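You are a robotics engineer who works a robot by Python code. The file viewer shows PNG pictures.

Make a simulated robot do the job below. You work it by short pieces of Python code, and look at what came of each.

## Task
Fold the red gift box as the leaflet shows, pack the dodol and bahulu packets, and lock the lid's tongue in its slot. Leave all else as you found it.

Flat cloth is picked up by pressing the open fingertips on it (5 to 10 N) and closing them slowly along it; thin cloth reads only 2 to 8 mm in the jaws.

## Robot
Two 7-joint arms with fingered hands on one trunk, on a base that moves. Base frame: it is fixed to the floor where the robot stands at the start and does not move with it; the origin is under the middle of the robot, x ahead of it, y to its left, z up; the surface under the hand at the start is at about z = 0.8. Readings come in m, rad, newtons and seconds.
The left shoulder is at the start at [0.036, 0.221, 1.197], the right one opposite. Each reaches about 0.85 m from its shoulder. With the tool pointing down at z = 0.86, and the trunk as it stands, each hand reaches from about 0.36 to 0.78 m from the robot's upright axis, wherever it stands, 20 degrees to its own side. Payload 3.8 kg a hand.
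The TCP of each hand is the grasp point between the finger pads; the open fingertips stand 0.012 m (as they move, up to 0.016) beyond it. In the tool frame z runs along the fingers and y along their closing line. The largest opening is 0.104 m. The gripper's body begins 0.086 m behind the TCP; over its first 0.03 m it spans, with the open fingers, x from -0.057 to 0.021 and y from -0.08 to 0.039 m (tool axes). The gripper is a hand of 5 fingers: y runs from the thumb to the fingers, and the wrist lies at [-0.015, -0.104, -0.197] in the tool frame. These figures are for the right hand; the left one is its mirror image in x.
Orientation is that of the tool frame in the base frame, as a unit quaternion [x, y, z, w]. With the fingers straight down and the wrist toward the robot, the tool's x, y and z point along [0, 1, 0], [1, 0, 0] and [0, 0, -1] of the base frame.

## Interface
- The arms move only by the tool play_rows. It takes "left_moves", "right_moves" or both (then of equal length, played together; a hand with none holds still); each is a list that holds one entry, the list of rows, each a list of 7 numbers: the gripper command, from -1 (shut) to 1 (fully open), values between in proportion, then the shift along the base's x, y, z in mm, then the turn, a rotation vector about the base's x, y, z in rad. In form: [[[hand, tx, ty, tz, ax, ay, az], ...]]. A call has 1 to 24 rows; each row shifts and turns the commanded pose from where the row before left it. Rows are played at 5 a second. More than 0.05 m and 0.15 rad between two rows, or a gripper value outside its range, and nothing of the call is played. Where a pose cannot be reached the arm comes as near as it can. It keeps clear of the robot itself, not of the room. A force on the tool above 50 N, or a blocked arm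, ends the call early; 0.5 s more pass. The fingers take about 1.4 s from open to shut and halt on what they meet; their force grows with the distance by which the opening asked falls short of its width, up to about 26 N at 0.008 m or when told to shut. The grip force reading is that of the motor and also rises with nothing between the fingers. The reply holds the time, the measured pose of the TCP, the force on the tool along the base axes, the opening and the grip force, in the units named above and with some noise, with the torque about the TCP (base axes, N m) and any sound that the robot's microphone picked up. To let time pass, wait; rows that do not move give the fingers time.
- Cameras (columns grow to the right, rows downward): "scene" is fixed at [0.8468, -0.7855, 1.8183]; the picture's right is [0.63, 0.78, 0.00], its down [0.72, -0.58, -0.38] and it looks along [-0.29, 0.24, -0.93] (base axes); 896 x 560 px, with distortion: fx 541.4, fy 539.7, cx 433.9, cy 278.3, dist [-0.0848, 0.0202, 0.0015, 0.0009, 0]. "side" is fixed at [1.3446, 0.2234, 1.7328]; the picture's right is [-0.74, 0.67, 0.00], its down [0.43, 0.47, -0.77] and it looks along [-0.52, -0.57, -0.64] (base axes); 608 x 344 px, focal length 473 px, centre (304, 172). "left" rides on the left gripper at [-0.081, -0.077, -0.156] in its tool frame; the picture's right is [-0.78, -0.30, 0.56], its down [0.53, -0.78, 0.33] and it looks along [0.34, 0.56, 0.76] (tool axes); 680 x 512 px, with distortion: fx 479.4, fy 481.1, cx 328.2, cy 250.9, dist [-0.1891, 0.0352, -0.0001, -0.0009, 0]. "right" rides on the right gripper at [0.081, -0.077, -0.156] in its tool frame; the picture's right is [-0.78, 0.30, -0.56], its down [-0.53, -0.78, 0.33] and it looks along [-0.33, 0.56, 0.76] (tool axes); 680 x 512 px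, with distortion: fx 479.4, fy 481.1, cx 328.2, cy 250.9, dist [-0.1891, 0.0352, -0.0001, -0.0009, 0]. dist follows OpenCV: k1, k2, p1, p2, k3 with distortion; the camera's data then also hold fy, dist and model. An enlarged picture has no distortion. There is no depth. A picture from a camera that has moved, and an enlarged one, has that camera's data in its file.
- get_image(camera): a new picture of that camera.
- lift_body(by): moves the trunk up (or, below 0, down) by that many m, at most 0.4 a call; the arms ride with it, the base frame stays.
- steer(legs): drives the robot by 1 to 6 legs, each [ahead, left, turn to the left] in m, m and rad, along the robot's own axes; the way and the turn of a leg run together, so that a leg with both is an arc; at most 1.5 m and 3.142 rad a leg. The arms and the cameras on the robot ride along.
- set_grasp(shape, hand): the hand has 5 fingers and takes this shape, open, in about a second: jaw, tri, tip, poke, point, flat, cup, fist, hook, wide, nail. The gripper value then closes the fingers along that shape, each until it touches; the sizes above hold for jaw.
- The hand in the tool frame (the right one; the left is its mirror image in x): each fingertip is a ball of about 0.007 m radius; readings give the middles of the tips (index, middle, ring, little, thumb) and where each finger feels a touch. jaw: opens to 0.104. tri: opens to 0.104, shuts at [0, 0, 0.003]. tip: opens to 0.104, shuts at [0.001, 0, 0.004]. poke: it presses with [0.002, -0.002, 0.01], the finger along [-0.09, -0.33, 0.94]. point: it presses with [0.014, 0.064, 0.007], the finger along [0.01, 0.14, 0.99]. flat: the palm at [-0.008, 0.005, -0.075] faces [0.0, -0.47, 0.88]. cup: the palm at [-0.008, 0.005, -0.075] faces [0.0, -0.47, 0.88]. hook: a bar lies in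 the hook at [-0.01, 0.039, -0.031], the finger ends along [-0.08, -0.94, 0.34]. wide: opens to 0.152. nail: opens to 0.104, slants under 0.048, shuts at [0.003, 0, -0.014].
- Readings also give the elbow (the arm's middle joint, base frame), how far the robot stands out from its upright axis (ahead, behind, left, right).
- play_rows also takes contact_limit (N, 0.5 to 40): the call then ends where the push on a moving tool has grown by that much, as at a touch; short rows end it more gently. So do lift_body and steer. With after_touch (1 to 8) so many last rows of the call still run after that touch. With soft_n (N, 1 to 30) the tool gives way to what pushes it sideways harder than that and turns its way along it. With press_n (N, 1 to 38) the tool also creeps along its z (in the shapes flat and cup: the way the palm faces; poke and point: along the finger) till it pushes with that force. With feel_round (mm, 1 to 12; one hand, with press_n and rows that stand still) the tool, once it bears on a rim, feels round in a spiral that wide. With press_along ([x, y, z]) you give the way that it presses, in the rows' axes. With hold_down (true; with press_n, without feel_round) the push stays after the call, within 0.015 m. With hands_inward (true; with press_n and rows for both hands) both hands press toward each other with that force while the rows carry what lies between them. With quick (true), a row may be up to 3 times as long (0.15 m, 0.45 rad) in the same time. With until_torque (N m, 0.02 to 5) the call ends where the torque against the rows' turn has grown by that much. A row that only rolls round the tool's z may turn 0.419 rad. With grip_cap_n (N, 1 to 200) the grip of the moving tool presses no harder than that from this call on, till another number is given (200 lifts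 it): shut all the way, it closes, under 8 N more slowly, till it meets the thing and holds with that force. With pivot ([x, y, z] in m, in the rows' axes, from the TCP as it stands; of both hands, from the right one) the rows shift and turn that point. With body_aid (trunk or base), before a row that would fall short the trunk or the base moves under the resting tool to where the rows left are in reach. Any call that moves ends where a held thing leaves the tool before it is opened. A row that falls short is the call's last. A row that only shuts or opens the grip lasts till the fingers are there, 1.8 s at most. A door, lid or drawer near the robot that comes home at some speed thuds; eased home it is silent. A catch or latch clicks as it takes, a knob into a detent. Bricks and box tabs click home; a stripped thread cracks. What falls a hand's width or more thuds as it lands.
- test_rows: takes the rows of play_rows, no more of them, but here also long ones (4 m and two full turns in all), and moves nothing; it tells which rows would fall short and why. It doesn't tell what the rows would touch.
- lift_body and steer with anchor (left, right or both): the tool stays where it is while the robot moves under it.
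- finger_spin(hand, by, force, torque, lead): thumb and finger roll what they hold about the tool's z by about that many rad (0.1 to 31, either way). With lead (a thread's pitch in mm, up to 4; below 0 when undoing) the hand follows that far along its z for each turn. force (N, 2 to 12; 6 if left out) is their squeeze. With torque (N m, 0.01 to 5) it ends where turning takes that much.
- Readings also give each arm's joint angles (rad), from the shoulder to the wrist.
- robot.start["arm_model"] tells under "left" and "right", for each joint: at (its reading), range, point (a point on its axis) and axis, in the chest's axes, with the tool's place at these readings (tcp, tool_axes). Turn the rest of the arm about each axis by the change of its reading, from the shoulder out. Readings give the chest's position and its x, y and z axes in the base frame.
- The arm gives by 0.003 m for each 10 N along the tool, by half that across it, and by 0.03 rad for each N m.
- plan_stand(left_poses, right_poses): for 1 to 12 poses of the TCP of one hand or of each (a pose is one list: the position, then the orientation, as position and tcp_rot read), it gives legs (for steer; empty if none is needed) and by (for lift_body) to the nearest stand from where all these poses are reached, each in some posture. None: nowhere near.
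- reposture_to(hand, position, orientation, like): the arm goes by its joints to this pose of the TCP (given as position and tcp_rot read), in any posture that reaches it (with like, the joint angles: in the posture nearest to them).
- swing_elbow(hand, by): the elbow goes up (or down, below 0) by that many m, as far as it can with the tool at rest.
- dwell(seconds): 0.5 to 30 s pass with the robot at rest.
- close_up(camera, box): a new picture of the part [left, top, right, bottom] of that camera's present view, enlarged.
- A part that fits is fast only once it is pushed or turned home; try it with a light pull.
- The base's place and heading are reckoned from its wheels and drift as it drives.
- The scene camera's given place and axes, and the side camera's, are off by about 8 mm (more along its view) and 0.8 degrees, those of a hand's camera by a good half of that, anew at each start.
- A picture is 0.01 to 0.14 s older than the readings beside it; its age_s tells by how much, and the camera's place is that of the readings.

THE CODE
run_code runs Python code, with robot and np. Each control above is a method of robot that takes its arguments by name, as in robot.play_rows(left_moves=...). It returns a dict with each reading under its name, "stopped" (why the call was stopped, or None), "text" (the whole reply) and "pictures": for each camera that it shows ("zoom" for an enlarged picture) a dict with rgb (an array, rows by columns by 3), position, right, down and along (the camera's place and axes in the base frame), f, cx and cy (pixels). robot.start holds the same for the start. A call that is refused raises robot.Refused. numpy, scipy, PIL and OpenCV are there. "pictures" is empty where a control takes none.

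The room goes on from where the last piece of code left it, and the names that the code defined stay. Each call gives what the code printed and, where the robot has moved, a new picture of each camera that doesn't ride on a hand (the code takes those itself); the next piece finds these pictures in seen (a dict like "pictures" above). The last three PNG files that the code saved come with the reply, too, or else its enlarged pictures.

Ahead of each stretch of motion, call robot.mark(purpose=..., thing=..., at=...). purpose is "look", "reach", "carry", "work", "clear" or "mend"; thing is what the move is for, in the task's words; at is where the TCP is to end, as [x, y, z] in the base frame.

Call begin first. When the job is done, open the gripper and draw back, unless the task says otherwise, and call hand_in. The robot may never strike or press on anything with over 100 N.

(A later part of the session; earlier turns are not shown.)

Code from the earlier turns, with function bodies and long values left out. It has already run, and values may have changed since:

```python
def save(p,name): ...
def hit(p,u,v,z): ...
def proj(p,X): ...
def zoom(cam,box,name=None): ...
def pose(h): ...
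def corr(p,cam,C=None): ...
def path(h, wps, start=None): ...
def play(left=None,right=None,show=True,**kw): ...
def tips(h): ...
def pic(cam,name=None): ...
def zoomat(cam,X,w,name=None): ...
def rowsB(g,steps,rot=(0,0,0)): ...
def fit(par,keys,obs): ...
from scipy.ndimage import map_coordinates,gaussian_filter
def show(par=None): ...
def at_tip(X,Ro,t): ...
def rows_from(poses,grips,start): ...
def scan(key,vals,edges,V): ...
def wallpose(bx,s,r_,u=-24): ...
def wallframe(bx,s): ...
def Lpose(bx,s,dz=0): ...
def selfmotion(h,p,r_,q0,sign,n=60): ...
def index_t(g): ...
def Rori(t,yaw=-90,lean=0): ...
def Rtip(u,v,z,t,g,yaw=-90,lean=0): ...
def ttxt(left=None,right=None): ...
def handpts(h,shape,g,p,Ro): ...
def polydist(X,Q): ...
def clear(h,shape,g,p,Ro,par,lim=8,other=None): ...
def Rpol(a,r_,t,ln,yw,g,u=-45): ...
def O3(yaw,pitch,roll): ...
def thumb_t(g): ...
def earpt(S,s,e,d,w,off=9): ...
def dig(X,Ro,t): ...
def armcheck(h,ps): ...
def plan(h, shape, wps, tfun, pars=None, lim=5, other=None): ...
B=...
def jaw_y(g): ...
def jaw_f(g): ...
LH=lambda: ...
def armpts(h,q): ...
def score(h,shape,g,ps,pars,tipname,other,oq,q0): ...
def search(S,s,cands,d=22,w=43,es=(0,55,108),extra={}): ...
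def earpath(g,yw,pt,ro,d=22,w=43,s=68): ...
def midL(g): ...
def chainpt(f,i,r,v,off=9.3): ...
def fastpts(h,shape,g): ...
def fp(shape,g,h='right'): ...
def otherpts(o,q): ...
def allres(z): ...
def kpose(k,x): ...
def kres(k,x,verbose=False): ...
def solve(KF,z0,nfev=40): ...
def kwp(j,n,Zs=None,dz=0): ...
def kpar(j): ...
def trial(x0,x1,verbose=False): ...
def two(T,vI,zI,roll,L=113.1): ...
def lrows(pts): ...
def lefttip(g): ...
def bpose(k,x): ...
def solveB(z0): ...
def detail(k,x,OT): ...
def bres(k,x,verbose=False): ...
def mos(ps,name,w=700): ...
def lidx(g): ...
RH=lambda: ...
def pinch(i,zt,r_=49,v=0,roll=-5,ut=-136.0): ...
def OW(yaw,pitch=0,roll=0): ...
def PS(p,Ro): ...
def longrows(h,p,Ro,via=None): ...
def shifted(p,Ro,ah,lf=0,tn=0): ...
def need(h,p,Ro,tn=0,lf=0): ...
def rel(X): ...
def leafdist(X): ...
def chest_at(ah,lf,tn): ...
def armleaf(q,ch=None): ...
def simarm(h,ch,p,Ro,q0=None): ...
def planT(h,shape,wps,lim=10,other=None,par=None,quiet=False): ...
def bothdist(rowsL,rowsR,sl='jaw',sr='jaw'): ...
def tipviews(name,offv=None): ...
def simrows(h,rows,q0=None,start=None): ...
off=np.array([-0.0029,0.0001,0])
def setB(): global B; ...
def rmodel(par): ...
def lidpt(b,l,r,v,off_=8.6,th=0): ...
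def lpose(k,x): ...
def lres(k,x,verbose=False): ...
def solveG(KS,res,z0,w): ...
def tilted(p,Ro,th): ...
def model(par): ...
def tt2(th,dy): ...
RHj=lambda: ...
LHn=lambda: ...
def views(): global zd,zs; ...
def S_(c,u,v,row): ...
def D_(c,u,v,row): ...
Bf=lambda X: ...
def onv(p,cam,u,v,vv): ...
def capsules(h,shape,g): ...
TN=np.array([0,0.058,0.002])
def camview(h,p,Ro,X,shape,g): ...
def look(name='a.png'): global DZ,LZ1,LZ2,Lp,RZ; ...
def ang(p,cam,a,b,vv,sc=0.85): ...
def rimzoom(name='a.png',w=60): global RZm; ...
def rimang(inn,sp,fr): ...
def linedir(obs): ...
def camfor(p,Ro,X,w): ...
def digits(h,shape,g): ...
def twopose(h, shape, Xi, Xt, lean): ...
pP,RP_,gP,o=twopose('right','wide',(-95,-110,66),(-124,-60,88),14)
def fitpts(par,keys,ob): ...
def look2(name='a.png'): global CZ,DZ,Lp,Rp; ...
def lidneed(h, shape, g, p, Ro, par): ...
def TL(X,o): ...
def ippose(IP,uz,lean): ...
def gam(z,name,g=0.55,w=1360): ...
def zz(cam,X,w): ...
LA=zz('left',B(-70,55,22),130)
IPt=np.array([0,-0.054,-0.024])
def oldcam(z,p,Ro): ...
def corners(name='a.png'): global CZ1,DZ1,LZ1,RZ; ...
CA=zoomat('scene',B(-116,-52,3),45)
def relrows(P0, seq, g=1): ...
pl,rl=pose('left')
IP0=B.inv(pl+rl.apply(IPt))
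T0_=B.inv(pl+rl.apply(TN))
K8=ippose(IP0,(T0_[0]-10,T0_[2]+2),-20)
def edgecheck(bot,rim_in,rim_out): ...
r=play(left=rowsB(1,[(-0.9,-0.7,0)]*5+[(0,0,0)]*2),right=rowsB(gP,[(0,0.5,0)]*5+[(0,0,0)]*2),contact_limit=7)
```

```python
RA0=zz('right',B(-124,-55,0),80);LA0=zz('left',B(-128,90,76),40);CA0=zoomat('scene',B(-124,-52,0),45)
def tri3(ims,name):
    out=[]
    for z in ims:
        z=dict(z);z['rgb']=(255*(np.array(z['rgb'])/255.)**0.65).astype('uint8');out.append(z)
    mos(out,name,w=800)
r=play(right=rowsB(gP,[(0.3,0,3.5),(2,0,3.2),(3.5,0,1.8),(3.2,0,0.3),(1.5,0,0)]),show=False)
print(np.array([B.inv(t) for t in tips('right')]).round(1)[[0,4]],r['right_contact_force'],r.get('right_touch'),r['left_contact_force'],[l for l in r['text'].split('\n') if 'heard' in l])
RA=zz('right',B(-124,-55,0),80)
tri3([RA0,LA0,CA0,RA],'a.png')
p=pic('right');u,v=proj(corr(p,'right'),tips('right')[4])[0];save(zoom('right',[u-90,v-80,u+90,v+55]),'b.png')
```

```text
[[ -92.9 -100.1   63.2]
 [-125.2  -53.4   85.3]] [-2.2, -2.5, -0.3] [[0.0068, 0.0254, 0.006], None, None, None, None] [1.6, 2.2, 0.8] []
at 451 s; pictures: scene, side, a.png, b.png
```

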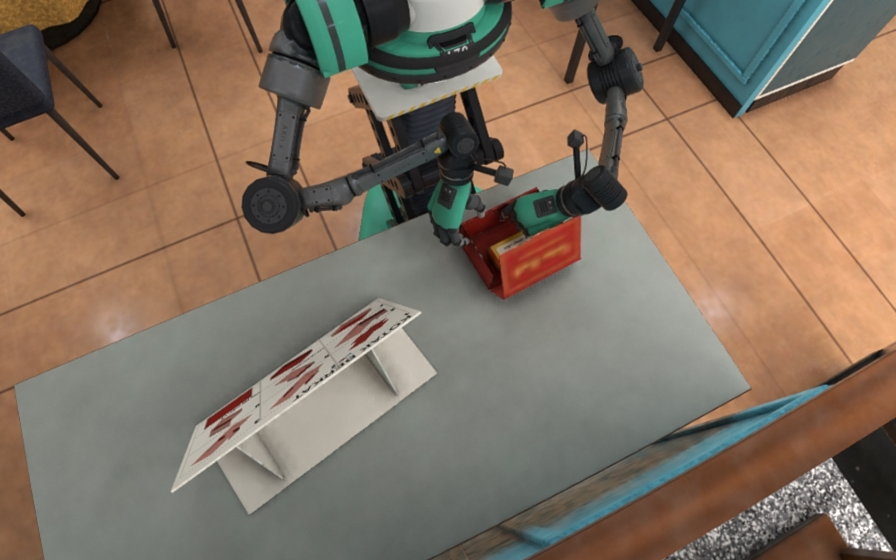

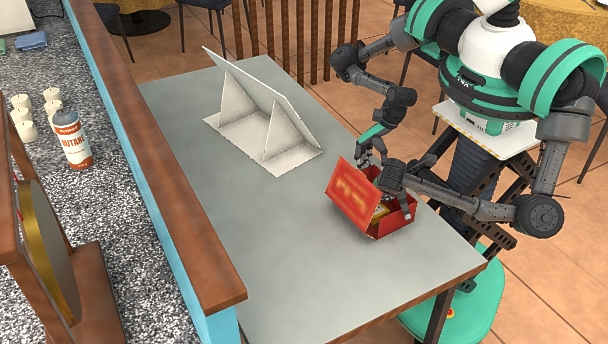

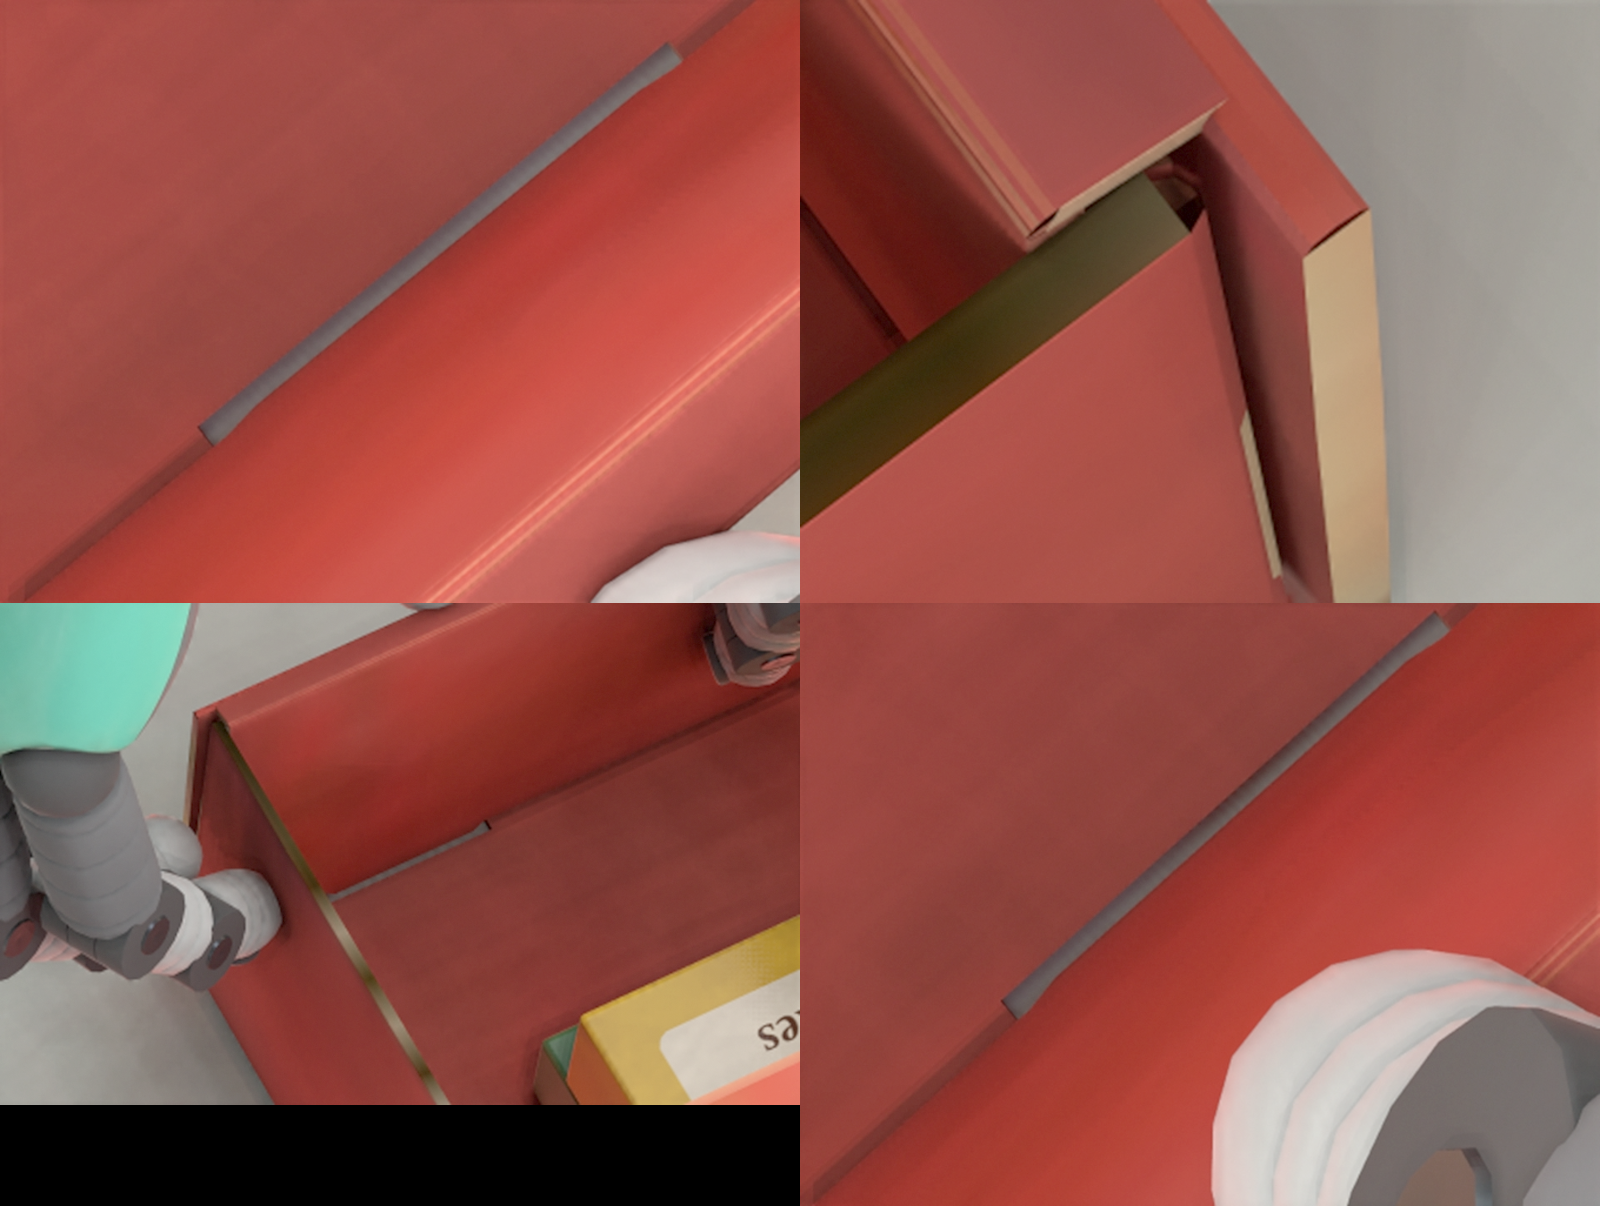

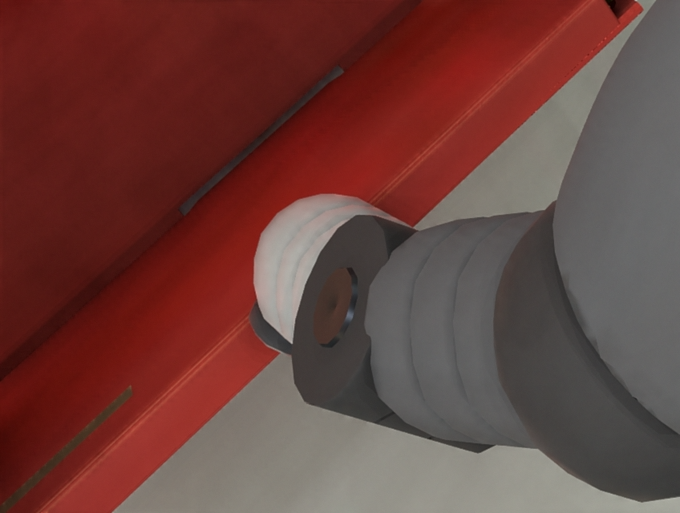

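```python
robot.mark(purpose='work',thing='inner front panel (press its tabs into the floor slots)',at=[float(a) for a in pose('right')[0]+[0,0,-0.005]])
r=play(right=rowsB(gP,[(-0.7,0,-0.5),(-0.6,0,-0.5)]+[(0,0,0)]*8),press_n=18,press_along=[0,0,-1])
print(np.array([B.inv(t) for t in tips('right')]).round(1)[[0,4]]); print(np.array([B.inv(t) for t in tips('left')]).round(1)[[0,4]])
def slots(name='a.png'):
    global RA,LA,CA,DA
    RA=zz('right',B(-124,-55,0),80);LA=zz('left',B(-128,90,76),40);CA=zoomat('scene',B(-124,-52,0),45);DA=zoomat('side',B(-70,40,55),130);tri3([RA,LA,CA,DA],name)
slots()
```

```text
t 453.8 stopped None
  left [0.5315, -0.2897, 0.8479] F [2.9, -0.2, -0.2] T [-0.02, 0.0, 0.14] gap 0.0869 gf 0.0 q [0.606, 0.478, -0.726, 1.777, 1.347, -1.744, -0.761] elb [0.4498, 0.0108, 0.9744]
  right [0.4987, -0.4128, 0.875] F [-0.6, -3.3, 20.1] T [0.66, 0.12, -0.04] gap 0.0476 gf 0.0 q [0.86, 0.724, -1.262, 2.367, 0.646, -1.881, 2.616] elb [0.3079, -0.7066, 1.031]
  > left_mean force: [2.32, 1.77, 0.25]
  > left_touch: [[-0.004, 0.0548, 0.0099], -, -, -, [0.0009, -0.0473, -0.0255]]
  > right_mean force: [-1.21, -4.99, 17.52]
  > right_touch: [[0.0082, 0.0252, 0.0066], -, -, -, [-0.0005, -0.0351, 0.0107]]
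  > right joints allow a turn about the tool's z of: [0.349, -0.698]
[[ -93.1  -99.5   59.5]
 [-126.   -51.1   84.4]]
[[-121.9    0.6   37.1]
 [-101.1  103.    51.5]]
at 455 s; pictures: scene, side, a.png
```

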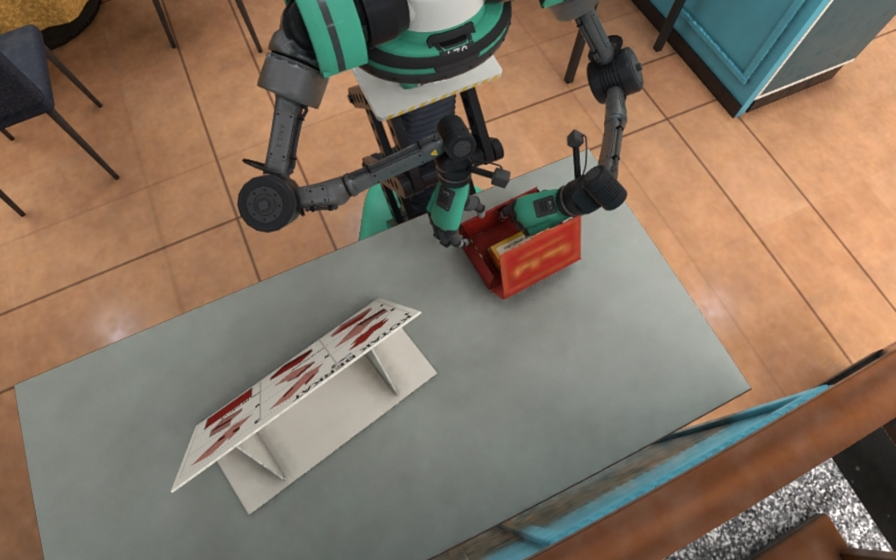

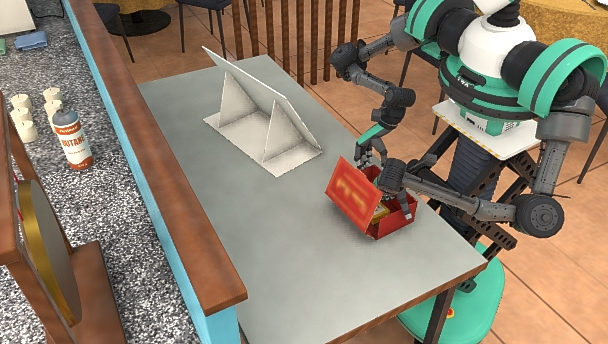

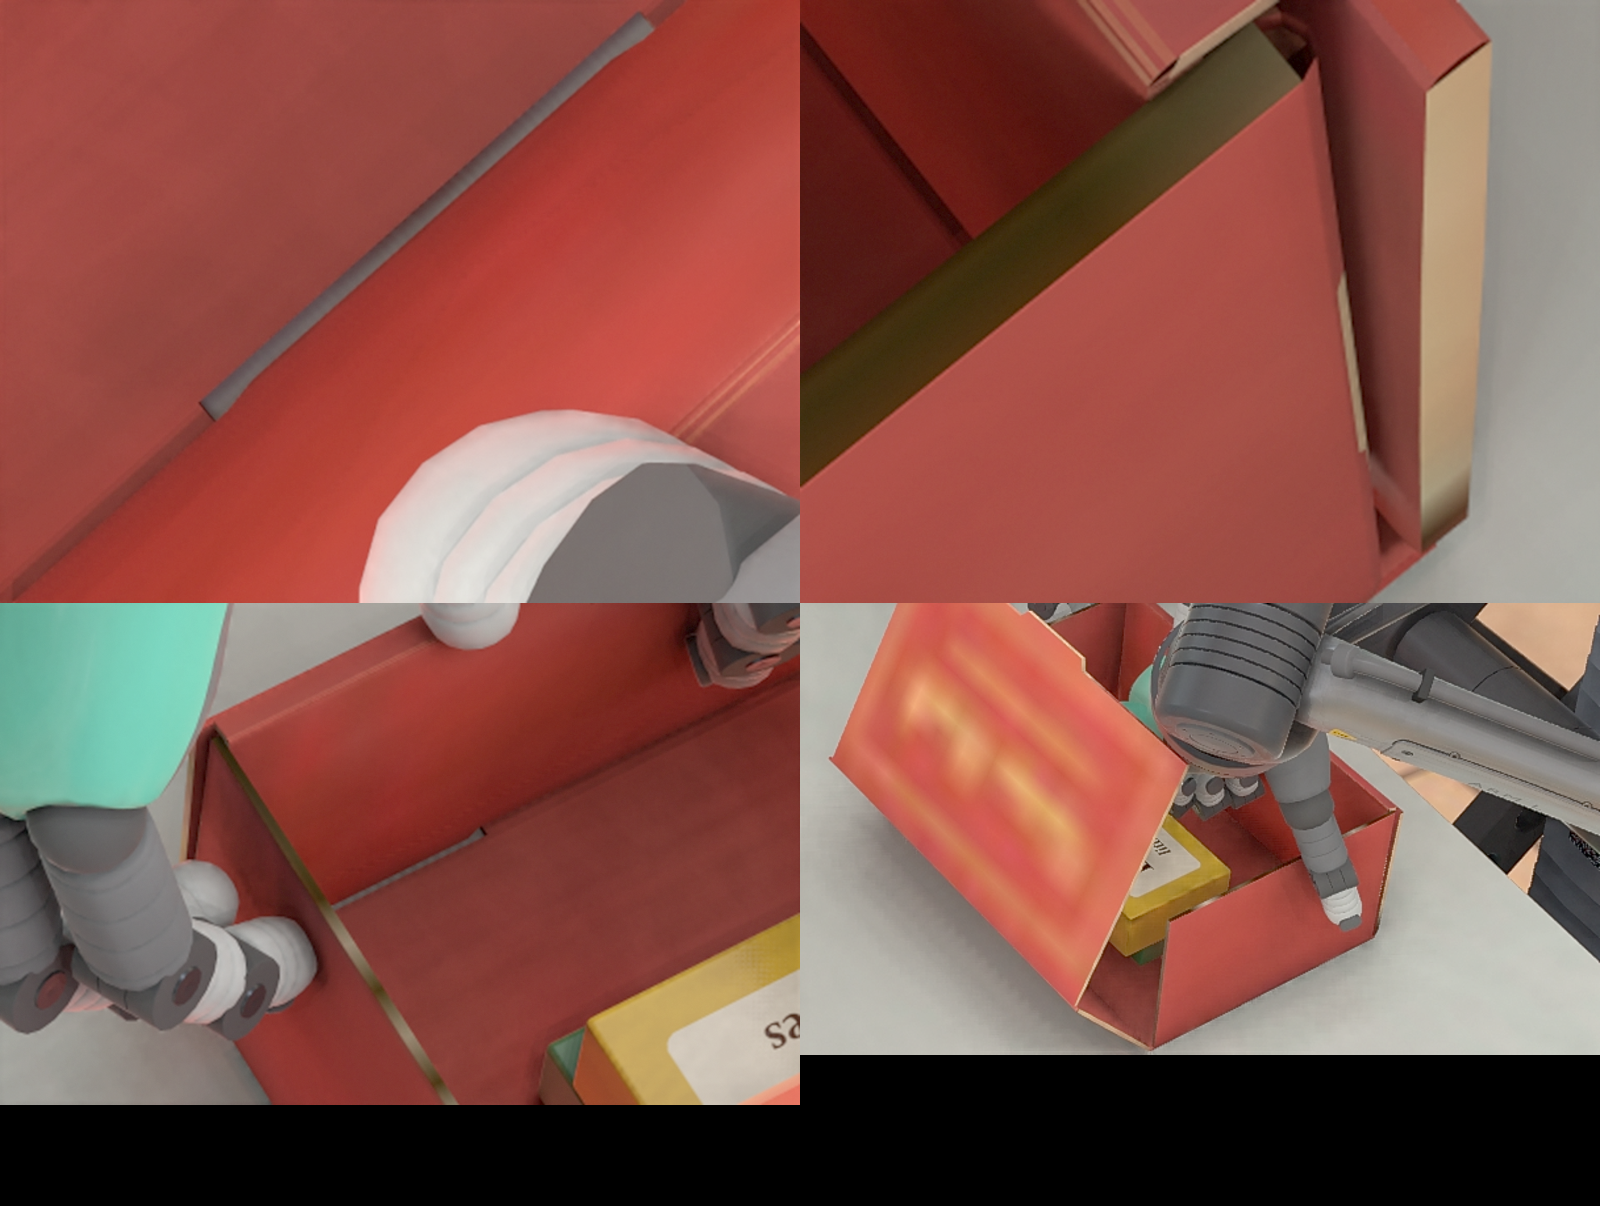

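```python
def band(z,cam,v0,v1,name=None,u0=-132,u1=-114):
    q=corr(z,cam);dz=np.array([0,0,0.0015])-off if cam in('scene','side') else np.zeros(3)
    us=np.arange(u0,u1,0.05);vs=np.arange(v0,v1,0.25);im=np.array(z['rgb']).astype(float)
    G=np.array([[B(u,v,0)+dz for u in us] for v in vs]);uv=proj(q,G.reshape(-1,3));I=np.stack([map_coordinates(im[...,k],uv.T[::-1],order=1) for k in range(3)],-1).reshape(len(vs),len(us),3)
    ch=(I[...,2]+I[...,1])/2/(I[...,0]+1)
    c=[np.argmax(gaussian_filter(row,6)) for row in ch];pf=np.polyfit(np.arange(len(c)),c,1);cc=np.polyval(pf,np.arange(len(c)))
    prof=np.mean([[np.interp(np.arange(-60,61)+k,np.arange(len(us)),I[j,:,m]) for m in range(3)] for j,k in enumerate(cc)],0)
    return prof,round(float(us[int(cc.mean())]),2),B.inv(np.array(q['position'])-dz).round(0)
import matplotlib;matplotlib.use('Agg')
import matplotlib.pyplot as plt
RA=zz('right',B(-124,-55,0),80);CA=zoomat('scene',B(-124,-52,0),45);LS=zz('left',B(-126,55,0),80);gam(LS,'b.png',0.5)
fig,ax=plt.subplots(2,2,figsize=(14,9))
for a_,(z,cam,nm_) in zip(ax.flat,[(RA0,'right','right before'),(RA,'right','right now'),(CA0,'scene','scene before'),(CA,'scene','scene now')]):
    prof,uc,cp_=band(z,cam,-59,-46);print(nm_,uc,cp_)
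    for m,cl in enumerate('rgb'): a_.plot(np.arange(-60,61)*0.05,prof[m],cl)
    a_.set_title(nm_);a_.grid();a_.set_xticks(np.arange(-3,3.1,0.5))
plt.savefig('a.png')
```

```text
Traceback (most recent call last):
  File "code201", line 9, in <module>
    import matplotlib;matplotlib.use('Agg')
    ^^^^^^^^^^^^^^^^^
ModuleNotFoundError: No module named 'matplotlib'
at 455 s; pictures: none, as the robot has not moved
```

```python
RA=zz('right',B(-124,-55,0),80);CA=zoomat('scene',B(-124,-52,0),45);LS=zz('left',B(-126,55,0),80);gam(LS,'b.png',0.5)
def bandw(z,cam,v0=-59,v1=-46,pr=False):
    prof,uc,cp_=band(z,cam,v0,v1);g_=(prof[1]+prof[2])/2;base=np.interp(np.arange(121),[15,105],[g_[10:20].mean(),g_[100:110].mean()]);e=g_-base
    half=e.max()/2;idx=np.where(e>half)[0];a,b=idx[0],idx[-1]
    fw=(b+(e[b]-half)/(e[b]-e[b+1])-(a-(e[a]-half)/(e[a]-e[a-1])))*0.05
    if pr: print(np.round(e[30:91:3]).astype(int),np.round(prof[0][30:91:3]).astype(int))
    return dict(fwhm=round(fw,2),area=round(e[20:100].sum()*0.05/e.max(),2),peak=round(e.max()),u=uc,tan=round((cp_[0]-uc)/cp_[2],3))
for z,cam,nm_ in [(RA0,'right','right before'),(RA,'right','right now'),(CA0,'scene','scene before'),(CA,'scene','scene now')]: print(nm_,bandw(z,cam,pr=True))
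```

```text
[-3 -4 -4 -5 -5 -6 -4 30 36 33 28 23 18 15  7  1  0  0  1  1  1] [126 124 122 119 116 110  94  85  77  75  71  67  64  64  86 105 107 108
 109 111 112]
right before {'fwhm': np.float64(0.81), 'area': np.float64(0.66), 'peak': 36, 'u': -122.8, 'tan': np.float64(0.121)}
[-3 -4 -4 -5 -5 -5 -5 -6 -6 -7 -7 -7 -7 -7 -8 -8 -1 13 24 24 19] [127 126 125 124 124 123 122 120 119 118 117 116 114 112 108 100  90  80
  73  68  64]
right now {'fwhm': np.float64(0.64), 'area': np.float64(0.03), 'peak': 25, 'u': -122.5, 'tan': np.float64(0.162)}
[-3 -4 -5 -6 -6 -2  7 17 23 26 26 25 23 16  9  3  1  0  0  0  0] [68 66 65 62 59 56 56 57 57 56 55 57 60 63 65 68 71 73 74 75 77]
scene before {'fwhm': np.float64(1.03), 'area': np.float64(0.84), 'peak': 26, 'u': -125.05, 'tan': np.float64(0.429)}
[-3 -3 -4 -5 -6 -5  2 13 22 26 26 24 20 13  5  1  0  0  0  0  0] [67 65 63 61 57 53 53 54 56 55 55 56 58 60 62 64 67 68 69 71 72]
scene now {'fwhm': np.float64(0.88), 'area': np.float64(0.69), 'peak': 26, 'u': -124.05, 'tan': np.float64(0.428)}
at 457 s; pictures: b.png
```

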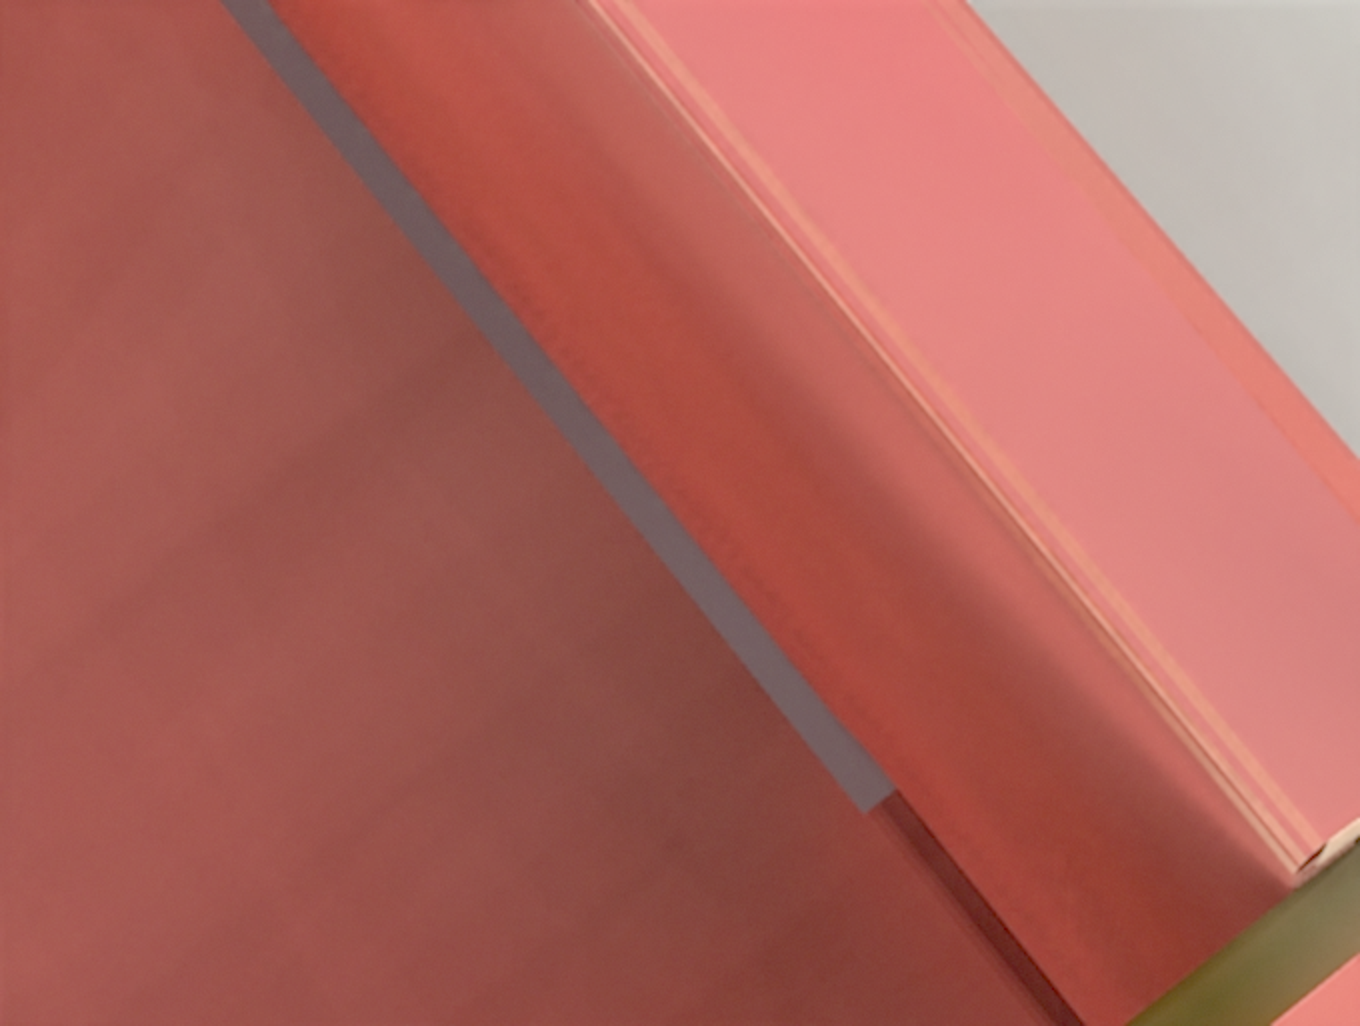

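```python
def bandw2(z,cam,v0,v1):
    q=corr(z,cam);dz=np.array([0,0,0.0015])-off if cam in('scene','side') else np.zeros(3)
    us=np.arange(-130,-117,0.04);vs=np.arange(v0,v1,0.25);im=np.array(z['rgb']).astype(float)
    G=np.array([[B(u,v,0)+dz for u in us] for v in vs]);uv=proj(q,G.reshape(-1,3));I=np.stack([map_coordinates(im[...,k],uv.T[::-1],order=1) for k in range(3)],-1).reshape(len(vs),len(us),3)
    rd=I[...,0]-(I[...,1]+I[...,2])/2;rel=rd/(I.sum(-1)+1)
    c=np.array([np.argmin(gaussian_filter(row,8)) for row in rel]);j=np.arange(len(c));ok=np.abs(c-np.median(c))<30;cc=np.polyval(np.polyfit(j[ok],c[ok],1),j)
    pr=np.mean([np.interp(np.arange(-50,51)+k,np.arange(len(us)),rd[jj]) for jj,k in enumerate(cc) if ok[jj]],0)
    lo=pr[42:59].min();L_=pr[14:22].mean();R_=pr[79:87].mean()
    a=np.interp(-(L_+lo)/2,-pr[20:50],np.arange(20,50));b=np.interp((R_+lo)/2,pr[50:82],np.arange(50,82))
    cp_=B.inv(np.array(q['position'])-dz);uc=us[int(cc.mean())]
    return dict(w=round((b-a)*0.04,2),tan=round((cp_[0]-uc)/cp_[2],3),lo=round(lo),L=round(L_),R=round(R_),n=int(ok.sum()))
print('before',bandw2(RA0,'right',-59,-46),bandw2(CA0,'scene',-59,-44))
print('now',bandw2(RA,'right',-64,-50),bandw2(CA,'scene',-59,-44),bandw2(LS,'left',46,58))
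p=pic('left');LA=zz('left',B(-127,86,77),40);gam(LA,'a.png',0.7)
```

```text
before {'w': np.float64(1.14), 'tan': np.float64(0.122), 'lo': 12, 'L': 99, 'R': 77, 'n': 52} {'w': np.float64(1.14), 'tan': np.float64(0.429), 'lo': 12, 'L': 56, 'R': 53, 'n': 60}
now {'w': np.float64(1.07), 'tan': np.float64(0.157), 'lo': 13, 'L': 92, 'R': 72, 'n': 56} {'w': np.float64(1.04), 'tan': np.float64(0.428), 'lo': 12, 'L': 55, 'R': 51, 'n': 60} {'w': np.float64(1.13), 'tan': np.float64(0.022), 'lo': 18, 'L': 91, 'R': 55, 'n': 48}
at 459 s; pictures: a.png
```

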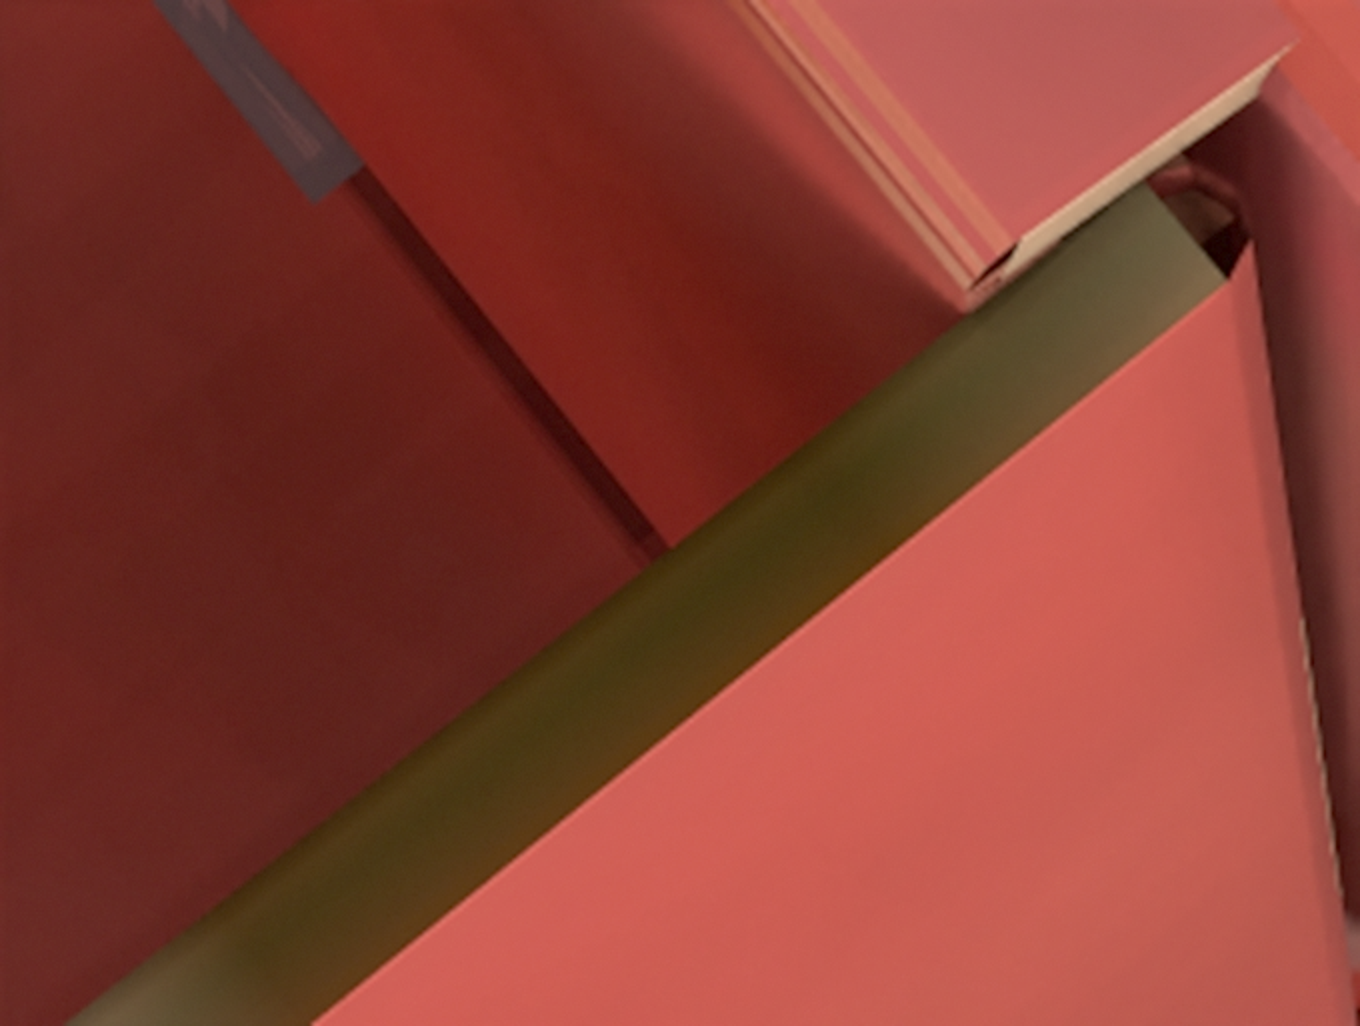

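```python
def hrd(r): return [l for l in r['text'].split('\n') if 'heard' in l]
r=play(left=rowsB(1,[(0.8,0,0),(0.8,0,0)]),show=False);print(r['left_contact_force'],hrd(r))
r=play(right=rowsB(gP,[(0,0,0)]*8),press_n=3,press_along=[0,0,-1])
print(np.array([B.inv(t) for t in tips('right')]).round(1)[[0,4]]); print(np.array([B.inv(t) for t in tips('left')]).round(1)[[0,4]])
def slots(name='a.png'):
    global RA,LA,CA,LS
    RA=zz('right',B(-124,-55,0),80);LA=zz('left',B(-128,86,77),50);CA=zoomat('scene',B(-124,-52,0),45);LS=zz('left',B(-126,55,0),80)
    for z,cam,a,b in[(RA,'right',-64,-50),(CA,'scene',-59,-44),(LS,'left',46,58)]:
        try: print(cam,bandw2(z,cam,a,b))
        except Exception as e: print(cam,e)
    tri3([RA,LA,CA,LS],name)
slots()
```

```text
[0.5, 0.8, 2.1] []
t 464.3 stopped None
  left [0.5337, -0.2907, 0.8477] F [-0.1, 2.5, 0.7] T [-0.07, -0.07, 0.17] gap 0.0877 gf 0.1 q [0.609, 0.476, -0.726, 1.77, 1.349, -1.745, -0.766] elb [0.4517, 0.0101, 0.9732]
  right [0.4975, -0.413, 0.8773] F [-2.2, -3.9, 3.0] T [0.05, 0.03, -0.01] gap 0.043 gf 0.1 q [0.867, 0.707, -1.262, 2.368, 0.649, -1.92, 2.621] elb [0.3124, -0.7005, 1.0323]
  > left_mean force: [-0.21, 2.54, 1.17]
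  > left_touch: [[-0.004, 0.0629, 0.0063], -, -, -, [0.0013, -0.0455, -0.0271]]
  > right_mean force: [-0.91, -1.63, 6.44]
  > right_touch: [[0.0081, 0.0247, 0.0059], -, -, -, [-0.0005, -0.0279, 0.0102]]
  > right joints allow a turn about the tool's z of: [0.349, -0.524]
[[ -93.8  -98.7   63. ]
 [-127.   -56.4   83.3]]
[[-120.3   -9.6   38.2]
 [ -96.9  103.4   50.6]]
right {'w': np.float64(1.08), 'tan': np.float64(0.144), 'lo': 54, 'L': 84, 'R': 70, 'n': 52}
scene {'w': np.float64(1.71), 'tan': np.float64(0.427), 'lo': 47, 'L': 50, 'R': 55, 'n': 36}
left {'w': np.float64(0.68), 'tan': np.float64(0.018), 'lo': 55, 'L': 51, 'R': 57, 'n': 39}
at 465 s; pictures: scene, side, a.png
```

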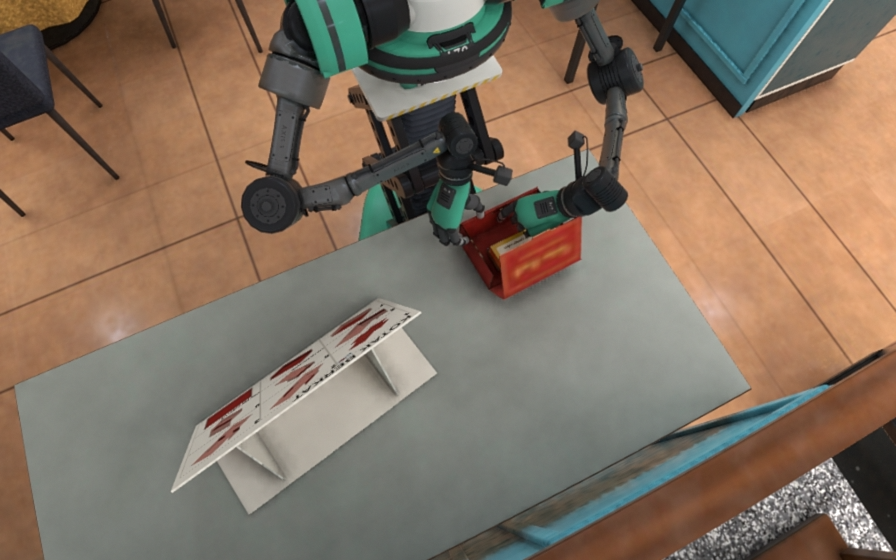

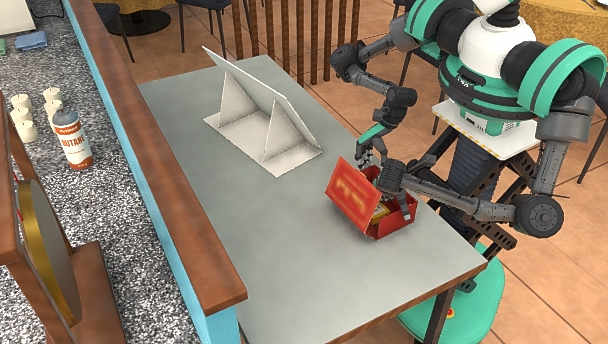

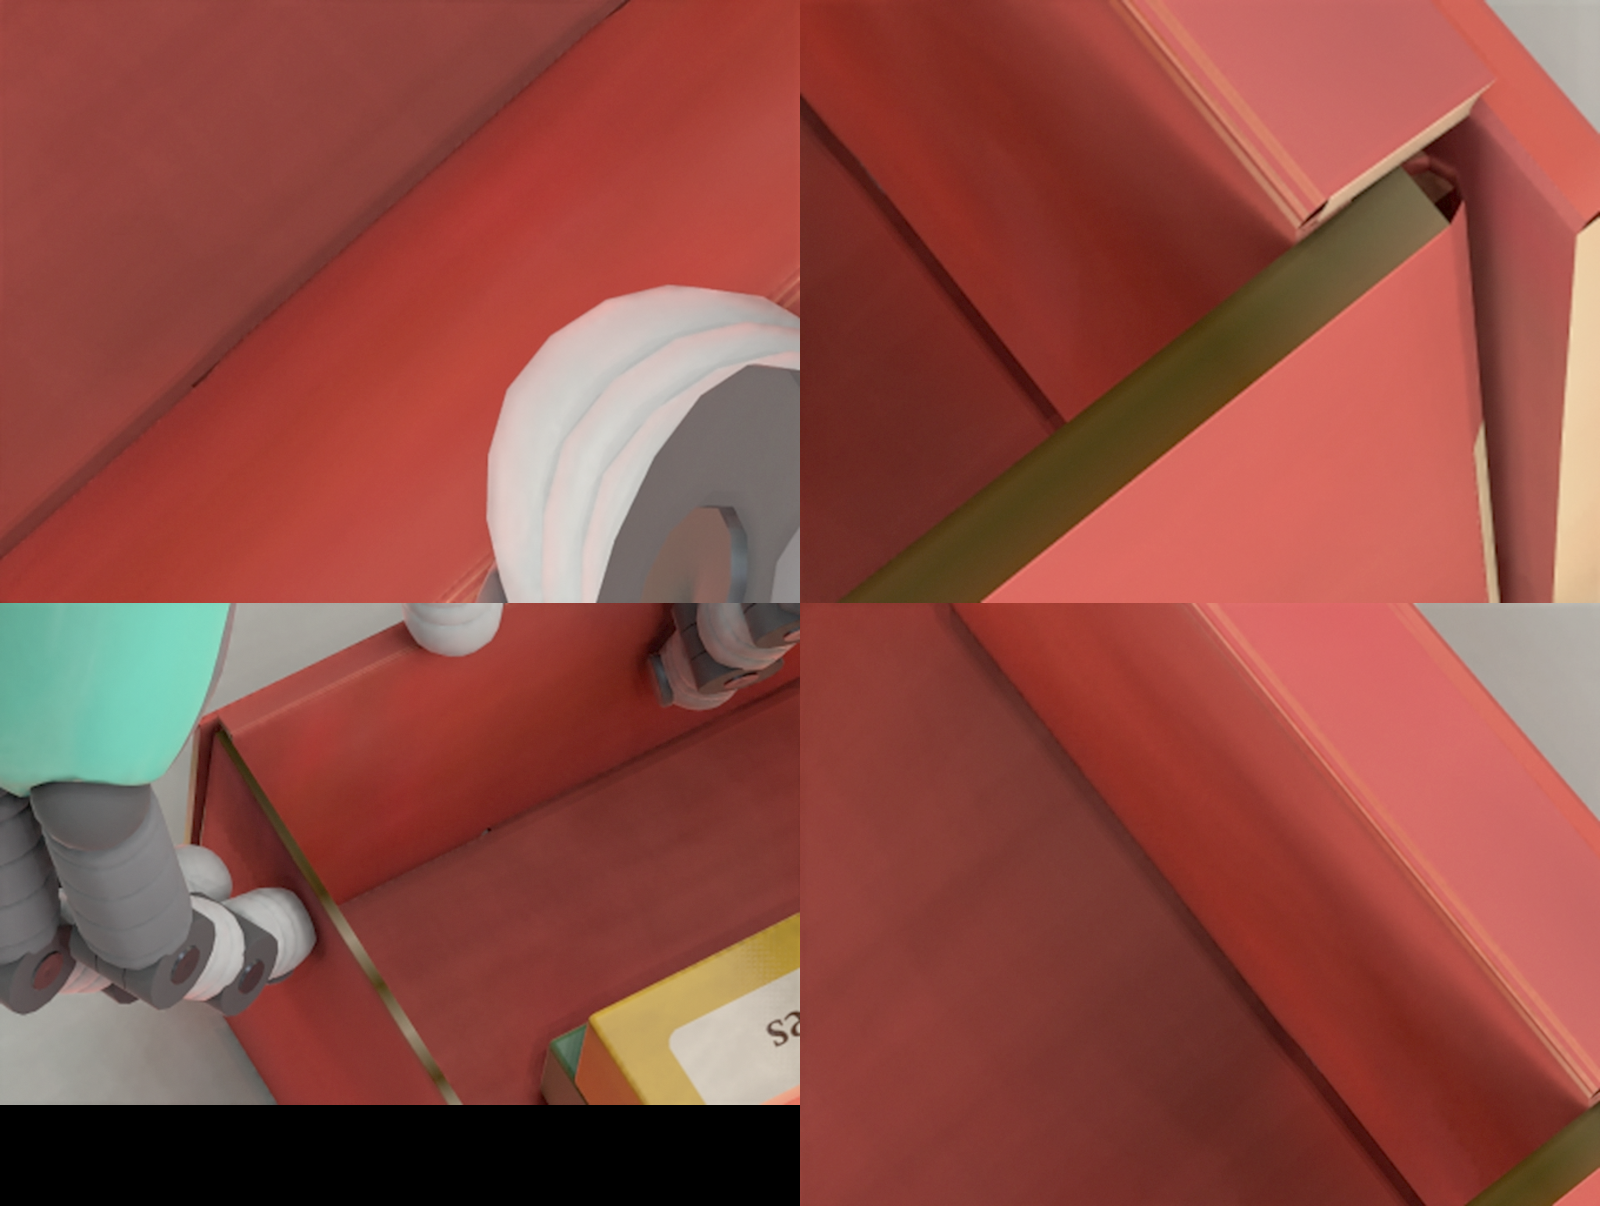

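```python
r=play(right=rowsB(gP,[(0,0,0)]*9),press_n=20,press_along=[0,0,-1])
print(np.array([B.inv(t) for t in tips('right')]).round(1)[[0,4]]); print(np.array([B.inv(t) for t in tips('left')]).round(1)[[0,4]])
slots()
```

```text
t 469.4 stopped None
  left [0.5336, -0.2906, 0.8476] F [2.7, 1.8, -0.1] T [0.0, -0.02, 0.11] gap 0.0931 gf 0.1 q [0.611, 0.476, -0.728, 1.768, 1.347, -1.745, -0.768] elb [0.4517, 0.0101, 0.9732]
  right [0.4982, -0.4127, 0.8727] F [-3.6, -7.0, 19.4] T [0.75, 0.1, 0.13] gap 0.0473 gf 2.8 q [0.853, 0.726, -1.262, 2.365, 0.637, -1.878, 2.611] elb [0.3084, -0.7094, 1.0318]
  > left_mean force: [1.78, 2.94, 1.27]
  > left_touch: [[-0.0045, 0.0662, 0.0055], -, -, -, [0.0007, -0.0471, -0.0269]]
  > right_mean force: [-2.38, -5.02, 16.26]
  > right_touch: [[0.0079, 0.0237, 0.0071], -, -, -, [0.0005, -0.0374, 0.0096]]
  > right joints allow a turn about the tool's z of: [0.349, -6.283]
[[ -93.6  -98.2   57.8]
 [-128.8  -49.4   84.5]]
[[-121.4  -12.2   39.2]
 [ -97.4  102.5   51.7]]
right {'w': np.float64(0.78), 'tan': np.float64(0.156), 'lo': 19, 'L': 101, 'R': 82, 'n': 56}
scene {'w': np.float64(0.85), 'tan': np.float64(0.428), 'lo': 20, 'L': 54, 'R': 50, 'n': 60}
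left {'w': np.float64(0.82), 'tan': np.float64(0.028), 'lo': 18, 'L': 88, 'R': 54, 'n': 48}
at 470 s; pictures: scene, side, a.png
```

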